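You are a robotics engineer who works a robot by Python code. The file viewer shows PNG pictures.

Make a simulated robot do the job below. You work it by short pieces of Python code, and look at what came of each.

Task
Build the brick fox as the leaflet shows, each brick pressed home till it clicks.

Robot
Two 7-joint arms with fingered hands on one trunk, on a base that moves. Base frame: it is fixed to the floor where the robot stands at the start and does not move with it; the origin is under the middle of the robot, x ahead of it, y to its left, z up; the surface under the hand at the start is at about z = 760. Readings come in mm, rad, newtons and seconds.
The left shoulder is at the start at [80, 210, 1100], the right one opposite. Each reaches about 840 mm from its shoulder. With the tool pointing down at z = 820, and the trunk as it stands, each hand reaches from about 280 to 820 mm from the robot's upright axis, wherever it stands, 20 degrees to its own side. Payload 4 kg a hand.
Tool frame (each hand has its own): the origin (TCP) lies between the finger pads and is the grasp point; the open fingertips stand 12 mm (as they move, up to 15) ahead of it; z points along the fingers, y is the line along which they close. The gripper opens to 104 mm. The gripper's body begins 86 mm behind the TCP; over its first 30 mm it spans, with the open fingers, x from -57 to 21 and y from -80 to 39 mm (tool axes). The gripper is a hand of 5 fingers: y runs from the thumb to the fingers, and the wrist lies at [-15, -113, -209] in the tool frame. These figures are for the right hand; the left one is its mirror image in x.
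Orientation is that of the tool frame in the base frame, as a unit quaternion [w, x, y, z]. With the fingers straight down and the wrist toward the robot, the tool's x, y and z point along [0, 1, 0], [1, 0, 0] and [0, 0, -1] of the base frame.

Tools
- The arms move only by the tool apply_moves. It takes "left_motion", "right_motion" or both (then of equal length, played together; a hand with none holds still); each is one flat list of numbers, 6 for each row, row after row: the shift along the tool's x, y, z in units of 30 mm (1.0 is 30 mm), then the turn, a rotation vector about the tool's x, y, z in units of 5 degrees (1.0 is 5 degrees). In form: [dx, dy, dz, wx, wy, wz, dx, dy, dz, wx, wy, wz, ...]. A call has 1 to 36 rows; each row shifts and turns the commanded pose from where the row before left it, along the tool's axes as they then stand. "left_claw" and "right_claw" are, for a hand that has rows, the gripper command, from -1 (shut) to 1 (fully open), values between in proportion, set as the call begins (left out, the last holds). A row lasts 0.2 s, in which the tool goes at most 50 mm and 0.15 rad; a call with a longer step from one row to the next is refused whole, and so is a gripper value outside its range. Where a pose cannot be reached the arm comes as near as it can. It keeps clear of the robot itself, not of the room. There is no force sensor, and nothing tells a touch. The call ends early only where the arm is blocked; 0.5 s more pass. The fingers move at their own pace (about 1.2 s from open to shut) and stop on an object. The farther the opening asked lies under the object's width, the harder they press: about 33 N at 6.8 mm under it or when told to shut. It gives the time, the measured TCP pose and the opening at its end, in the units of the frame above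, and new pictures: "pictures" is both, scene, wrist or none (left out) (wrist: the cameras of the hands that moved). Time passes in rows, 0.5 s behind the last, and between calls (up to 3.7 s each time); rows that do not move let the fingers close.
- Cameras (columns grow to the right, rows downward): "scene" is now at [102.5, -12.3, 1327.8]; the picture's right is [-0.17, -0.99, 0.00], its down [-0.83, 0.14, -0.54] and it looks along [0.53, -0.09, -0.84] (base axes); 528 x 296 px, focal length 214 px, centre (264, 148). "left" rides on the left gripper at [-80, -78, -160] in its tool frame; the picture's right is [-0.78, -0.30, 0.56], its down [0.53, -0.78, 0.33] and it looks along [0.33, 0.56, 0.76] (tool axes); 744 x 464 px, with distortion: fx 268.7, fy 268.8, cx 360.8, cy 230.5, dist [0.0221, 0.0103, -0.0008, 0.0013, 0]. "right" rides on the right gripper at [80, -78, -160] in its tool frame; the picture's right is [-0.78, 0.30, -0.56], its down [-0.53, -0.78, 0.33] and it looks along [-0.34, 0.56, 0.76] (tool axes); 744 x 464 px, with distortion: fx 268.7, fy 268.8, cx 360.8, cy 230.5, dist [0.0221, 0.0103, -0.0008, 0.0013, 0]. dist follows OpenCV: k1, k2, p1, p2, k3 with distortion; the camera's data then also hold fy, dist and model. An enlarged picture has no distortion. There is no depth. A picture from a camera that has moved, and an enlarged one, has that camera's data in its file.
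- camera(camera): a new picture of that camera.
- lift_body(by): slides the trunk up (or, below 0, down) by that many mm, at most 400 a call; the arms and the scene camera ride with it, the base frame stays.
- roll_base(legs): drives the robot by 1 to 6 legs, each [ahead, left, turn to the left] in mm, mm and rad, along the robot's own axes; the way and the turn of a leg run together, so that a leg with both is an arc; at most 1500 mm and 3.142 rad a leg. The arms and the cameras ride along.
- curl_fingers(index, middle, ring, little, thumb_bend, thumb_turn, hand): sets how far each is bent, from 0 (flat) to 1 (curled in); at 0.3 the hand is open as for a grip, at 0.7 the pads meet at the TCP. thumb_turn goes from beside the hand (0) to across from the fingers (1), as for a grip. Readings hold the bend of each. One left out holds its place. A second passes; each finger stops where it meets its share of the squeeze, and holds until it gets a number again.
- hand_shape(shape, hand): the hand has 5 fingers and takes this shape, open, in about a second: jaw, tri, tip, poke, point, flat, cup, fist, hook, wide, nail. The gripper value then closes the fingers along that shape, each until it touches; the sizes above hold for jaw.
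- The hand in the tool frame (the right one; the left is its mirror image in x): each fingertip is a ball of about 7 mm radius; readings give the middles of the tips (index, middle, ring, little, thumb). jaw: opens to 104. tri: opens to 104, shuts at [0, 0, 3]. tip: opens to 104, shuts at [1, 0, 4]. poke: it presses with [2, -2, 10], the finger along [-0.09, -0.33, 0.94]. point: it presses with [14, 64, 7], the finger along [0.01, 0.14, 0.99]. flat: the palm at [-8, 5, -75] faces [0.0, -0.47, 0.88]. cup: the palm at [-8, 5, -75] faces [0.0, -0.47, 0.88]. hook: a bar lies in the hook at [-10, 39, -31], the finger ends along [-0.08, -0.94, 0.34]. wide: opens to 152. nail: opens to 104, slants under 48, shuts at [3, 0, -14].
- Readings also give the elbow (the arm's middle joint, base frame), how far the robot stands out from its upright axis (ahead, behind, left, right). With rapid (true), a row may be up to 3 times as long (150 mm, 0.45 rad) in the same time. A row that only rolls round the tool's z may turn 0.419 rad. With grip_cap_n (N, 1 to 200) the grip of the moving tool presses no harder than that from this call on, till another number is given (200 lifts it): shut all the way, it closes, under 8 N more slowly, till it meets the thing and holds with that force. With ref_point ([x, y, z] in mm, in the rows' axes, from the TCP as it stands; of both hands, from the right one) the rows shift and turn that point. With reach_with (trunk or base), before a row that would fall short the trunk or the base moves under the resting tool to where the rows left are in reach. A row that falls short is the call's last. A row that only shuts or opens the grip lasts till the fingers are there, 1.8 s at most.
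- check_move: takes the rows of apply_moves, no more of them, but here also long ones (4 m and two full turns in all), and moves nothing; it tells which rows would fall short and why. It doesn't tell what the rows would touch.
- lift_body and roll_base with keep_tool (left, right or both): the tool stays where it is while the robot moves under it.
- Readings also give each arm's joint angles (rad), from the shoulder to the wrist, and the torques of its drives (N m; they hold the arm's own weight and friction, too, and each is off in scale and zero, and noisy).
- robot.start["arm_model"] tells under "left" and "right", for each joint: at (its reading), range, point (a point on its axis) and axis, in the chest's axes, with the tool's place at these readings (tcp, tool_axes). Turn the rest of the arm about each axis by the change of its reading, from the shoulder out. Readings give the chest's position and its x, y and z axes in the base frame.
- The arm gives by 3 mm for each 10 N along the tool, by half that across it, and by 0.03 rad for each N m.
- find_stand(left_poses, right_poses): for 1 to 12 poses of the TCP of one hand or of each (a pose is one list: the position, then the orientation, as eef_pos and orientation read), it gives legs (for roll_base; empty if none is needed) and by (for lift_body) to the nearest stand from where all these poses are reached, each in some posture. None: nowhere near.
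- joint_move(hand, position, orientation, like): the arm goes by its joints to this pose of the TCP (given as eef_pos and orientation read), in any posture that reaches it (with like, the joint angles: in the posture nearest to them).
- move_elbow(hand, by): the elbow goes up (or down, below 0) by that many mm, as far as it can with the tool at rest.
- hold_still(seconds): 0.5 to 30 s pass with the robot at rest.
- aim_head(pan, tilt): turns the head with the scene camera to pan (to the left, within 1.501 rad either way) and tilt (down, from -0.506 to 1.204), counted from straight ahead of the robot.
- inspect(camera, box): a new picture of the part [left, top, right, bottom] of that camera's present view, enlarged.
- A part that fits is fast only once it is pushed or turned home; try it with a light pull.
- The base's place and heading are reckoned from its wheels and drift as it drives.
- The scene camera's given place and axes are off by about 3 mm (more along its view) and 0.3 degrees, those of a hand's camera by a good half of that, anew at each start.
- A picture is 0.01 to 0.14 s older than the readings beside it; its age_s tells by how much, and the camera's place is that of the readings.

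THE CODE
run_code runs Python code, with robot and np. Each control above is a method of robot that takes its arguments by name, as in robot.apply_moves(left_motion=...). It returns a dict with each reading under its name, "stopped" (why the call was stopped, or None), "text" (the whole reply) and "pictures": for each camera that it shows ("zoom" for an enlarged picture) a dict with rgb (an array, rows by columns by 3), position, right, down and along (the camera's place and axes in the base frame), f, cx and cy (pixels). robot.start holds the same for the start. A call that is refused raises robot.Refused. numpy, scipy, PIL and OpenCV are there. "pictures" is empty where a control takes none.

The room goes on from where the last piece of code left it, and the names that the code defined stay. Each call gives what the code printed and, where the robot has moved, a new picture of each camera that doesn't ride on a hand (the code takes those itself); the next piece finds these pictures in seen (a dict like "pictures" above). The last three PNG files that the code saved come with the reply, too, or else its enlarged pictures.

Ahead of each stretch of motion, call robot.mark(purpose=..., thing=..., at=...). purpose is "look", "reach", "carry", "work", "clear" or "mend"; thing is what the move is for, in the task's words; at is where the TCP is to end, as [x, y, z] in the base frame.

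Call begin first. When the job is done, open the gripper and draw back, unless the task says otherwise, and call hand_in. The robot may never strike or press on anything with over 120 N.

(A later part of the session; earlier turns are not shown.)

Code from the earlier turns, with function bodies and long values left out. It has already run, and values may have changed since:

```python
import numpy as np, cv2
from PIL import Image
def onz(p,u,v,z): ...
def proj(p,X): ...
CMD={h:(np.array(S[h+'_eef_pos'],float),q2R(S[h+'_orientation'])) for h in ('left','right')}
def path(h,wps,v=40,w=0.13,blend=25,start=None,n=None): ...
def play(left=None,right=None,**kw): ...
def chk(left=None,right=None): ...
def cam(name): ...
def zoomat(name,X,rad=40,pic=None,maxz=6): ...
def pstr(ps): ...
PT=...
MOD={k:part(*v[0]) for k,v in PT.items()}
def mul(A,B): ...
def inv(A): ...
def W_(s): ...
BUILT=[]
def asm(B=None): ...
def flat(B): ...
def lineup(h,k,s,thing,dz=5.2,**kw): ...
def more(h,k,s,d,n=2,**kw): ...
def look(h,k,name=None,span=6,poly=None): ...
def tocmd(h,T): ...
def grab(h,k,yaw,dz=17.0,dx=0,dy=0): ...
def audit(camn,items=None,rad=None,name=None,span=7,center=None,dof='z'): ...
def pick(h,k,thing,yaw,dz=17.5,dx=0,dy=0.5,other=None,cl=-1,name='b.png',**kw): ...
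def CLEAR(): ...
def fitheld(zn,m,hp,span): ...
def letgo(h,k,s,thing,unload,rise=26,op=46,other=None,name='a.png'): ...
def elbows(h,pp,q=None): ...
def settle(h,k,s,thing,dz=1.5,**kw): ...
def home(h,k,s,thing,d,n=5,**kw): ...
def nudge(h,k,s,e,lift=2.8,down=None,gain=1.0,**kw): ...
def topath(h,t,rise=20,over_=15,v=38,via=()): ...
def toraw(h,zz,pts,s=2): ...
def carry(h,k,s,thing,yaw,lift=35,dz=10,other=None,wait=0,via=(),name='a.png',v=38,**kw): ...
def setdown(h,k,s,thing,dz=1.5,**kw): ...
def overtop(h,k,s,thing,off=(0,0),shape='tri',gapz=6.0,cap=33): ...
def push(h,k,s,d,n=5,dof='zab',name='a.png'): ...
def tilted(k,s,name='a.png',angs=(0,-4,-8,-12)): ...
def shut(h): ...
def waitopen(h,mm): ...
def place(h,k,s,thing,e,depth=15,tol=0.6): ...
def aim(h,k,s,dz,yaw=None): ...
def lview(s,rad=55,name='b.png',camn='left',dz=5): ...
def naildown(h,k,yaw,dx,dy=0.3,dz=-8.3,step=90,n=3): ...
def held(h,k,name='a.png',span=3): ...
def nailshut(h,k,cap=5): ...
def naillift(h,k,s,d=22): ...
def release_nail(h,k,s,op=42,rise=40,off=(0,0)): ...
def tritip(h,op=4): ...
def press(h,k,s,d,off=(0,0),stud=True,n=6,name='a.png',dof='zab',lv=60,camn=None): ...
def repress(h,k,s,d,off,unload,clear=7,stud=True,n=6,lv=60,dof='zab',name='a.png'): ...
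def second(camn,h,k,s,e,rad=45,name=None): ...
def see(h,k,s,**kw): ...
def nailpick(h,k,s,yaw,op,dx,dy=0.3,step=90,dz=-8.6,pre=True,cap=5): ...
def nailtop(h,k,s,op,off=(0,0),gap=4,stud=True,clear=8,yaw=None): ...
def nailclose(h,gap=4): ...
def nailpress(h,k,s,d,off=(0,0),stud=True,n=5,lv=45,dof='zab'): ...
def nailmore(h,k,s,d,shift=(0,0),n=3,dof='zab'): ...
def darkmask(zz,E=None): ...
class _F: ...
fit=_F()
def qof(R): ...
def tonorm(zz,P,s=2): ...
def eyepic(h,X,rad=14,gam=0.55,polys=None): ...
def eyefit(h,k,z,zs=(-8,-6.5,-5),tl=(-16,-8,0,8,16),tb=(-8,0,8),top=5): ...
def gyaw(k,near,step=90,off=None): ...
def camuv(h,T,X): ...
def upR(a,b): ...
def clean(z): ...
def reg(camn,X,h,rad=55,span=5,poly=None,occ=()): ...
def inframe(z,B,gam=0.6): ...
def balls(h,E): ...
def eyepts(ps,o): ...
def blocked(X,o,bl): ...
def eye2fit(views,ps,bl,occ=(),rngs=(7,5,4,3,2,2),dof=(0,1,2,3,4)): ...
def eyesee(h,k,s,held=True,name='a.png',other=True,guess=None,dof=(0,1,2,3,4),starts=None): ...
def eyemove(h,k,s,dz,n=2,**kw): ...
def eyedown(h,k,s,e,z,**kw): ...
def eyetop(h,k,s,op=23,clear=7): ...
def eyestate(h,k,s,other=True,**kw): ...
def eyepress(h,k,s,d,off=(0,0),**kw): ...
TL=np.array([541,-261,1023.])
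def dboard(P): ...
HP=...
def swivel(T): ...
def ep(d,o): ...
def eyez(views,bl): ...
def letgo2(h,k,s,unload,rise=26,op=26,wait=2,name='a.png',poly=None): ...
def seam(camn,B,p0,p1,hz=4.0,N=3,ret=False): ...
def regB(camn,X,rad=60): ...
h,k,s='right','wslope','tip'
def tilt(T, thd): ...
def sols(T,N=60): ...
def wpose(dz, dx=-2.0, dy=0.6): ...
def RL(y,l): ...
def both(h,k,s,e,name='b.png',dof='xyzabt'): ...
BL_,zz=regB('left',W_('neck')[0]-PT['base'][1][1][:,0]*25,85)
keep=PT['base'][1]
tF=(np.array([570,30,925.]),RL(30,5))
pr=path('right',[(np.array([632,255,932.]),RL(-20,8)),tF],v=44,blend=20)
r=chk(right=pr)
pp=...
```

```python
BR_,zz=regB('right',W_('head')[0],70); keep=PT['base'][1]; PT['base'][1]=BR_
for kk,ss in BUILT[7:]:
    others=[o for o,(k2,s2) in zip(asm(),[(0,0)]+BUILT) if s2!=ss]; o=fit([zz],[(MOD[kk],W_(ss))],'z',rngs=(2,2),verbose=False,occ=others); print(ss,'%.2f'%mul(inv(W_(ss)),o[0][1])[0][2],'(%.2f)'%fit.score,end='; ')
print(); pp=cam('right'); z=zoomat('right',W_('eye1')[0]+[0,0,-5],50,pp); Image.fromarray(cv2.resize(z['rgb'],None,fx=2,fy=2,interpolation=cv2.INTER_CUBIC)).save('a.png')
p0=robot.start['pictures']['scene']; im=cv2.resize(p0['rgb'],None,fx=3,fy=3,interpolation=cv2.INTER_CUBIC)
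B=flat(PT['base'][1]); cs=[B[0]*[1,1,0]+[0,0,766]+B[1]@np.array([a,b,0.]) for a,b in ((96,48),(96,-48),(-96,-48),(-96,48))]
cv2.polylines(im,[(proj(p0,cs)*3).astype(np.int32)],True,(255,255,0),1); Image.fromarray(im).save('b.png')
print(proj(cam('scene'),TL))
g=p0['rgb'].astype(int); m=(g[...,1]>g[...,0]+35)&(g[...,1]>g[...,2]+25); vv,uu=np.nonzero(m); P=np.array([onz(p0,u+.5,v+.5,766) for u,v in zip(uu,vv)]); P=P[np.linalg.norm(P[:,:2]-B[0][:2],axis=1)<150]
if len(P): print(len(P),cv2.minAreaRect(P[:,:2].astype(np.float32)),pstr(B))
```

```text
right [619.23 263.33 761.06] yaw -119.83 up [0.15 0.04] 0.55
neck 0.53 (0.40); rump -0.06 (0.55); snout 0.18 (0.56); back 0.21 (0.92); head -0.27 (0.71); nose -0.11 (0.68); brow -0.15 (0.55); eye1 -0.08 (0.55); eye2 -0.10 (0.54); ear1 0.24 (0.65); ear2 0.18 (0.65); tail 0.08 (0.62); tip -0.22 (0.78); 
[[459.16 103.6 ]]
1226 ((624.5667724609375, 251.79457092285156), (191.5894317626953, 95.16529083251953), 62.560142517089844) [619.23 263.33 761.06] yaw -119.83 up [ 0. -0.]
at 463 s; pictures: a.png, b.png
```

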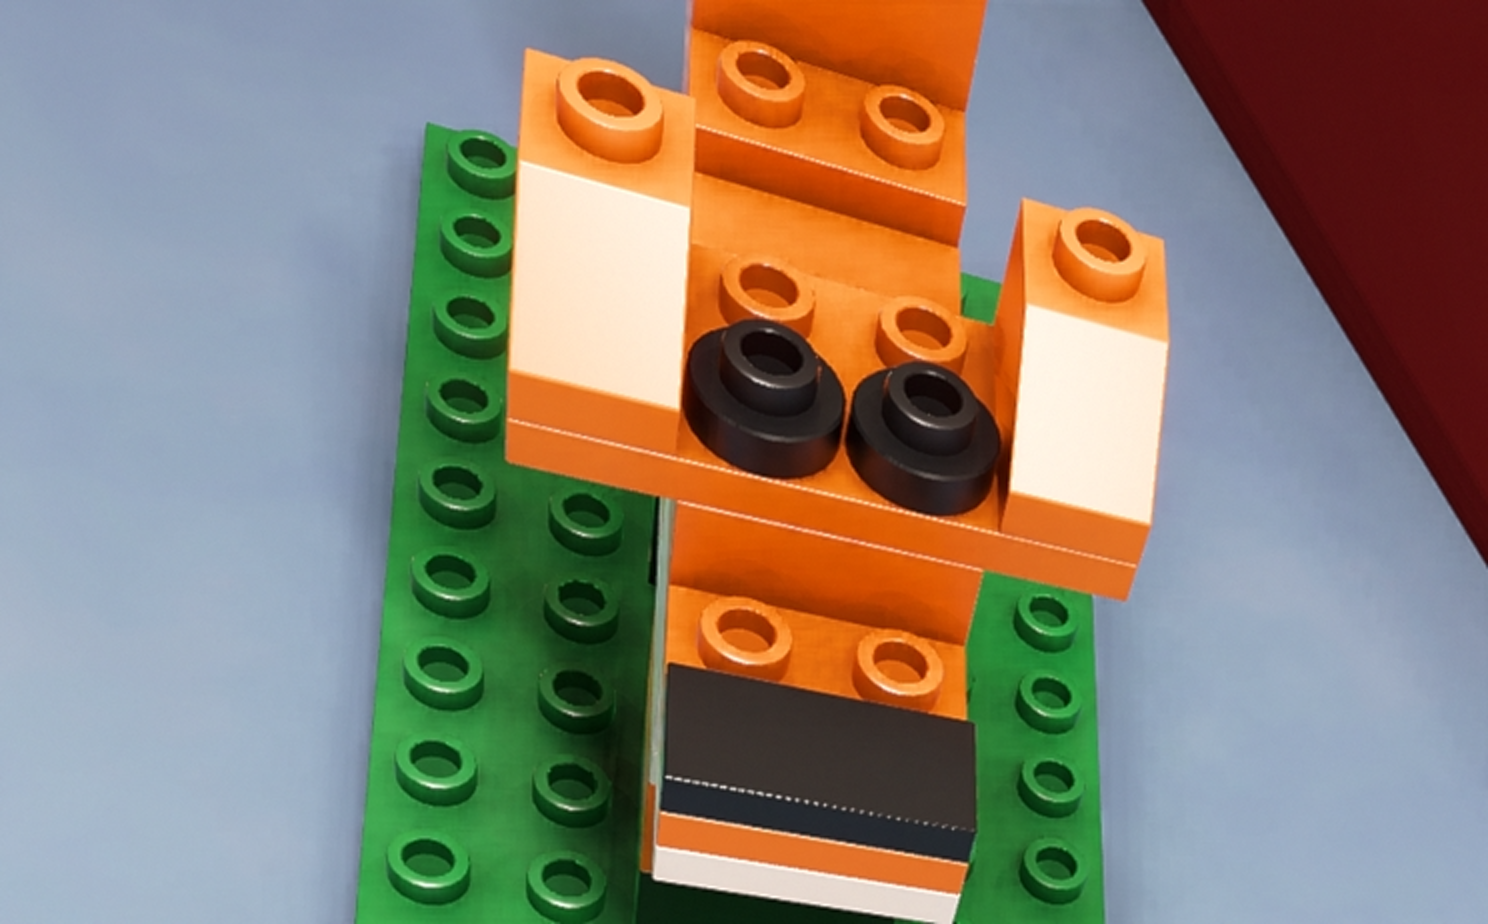

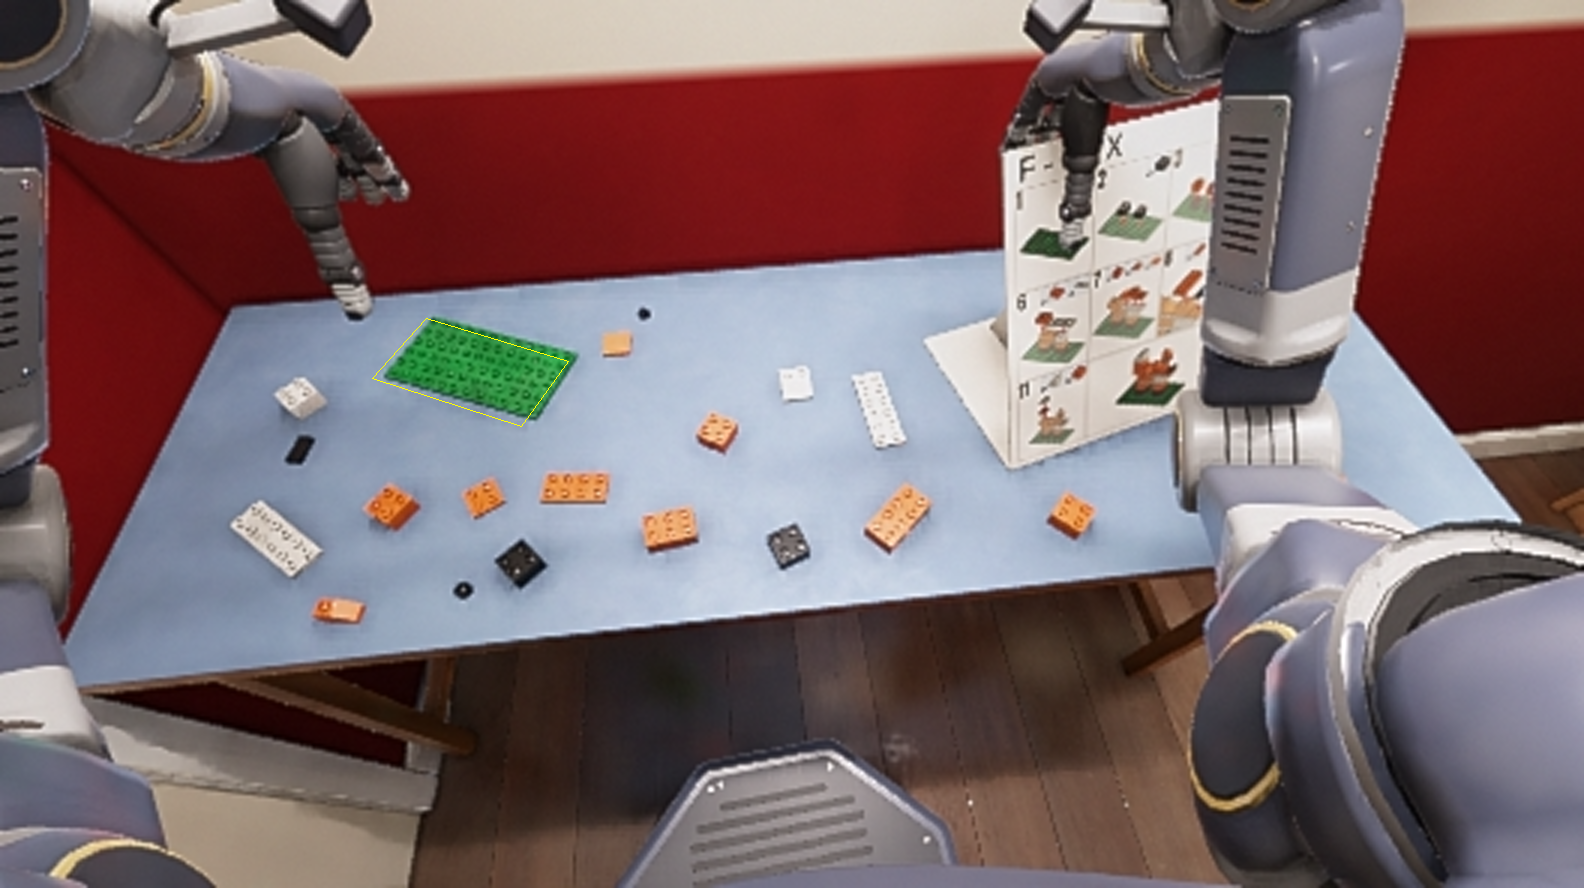

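Request:
hand_in()

```text
Handed in.
```

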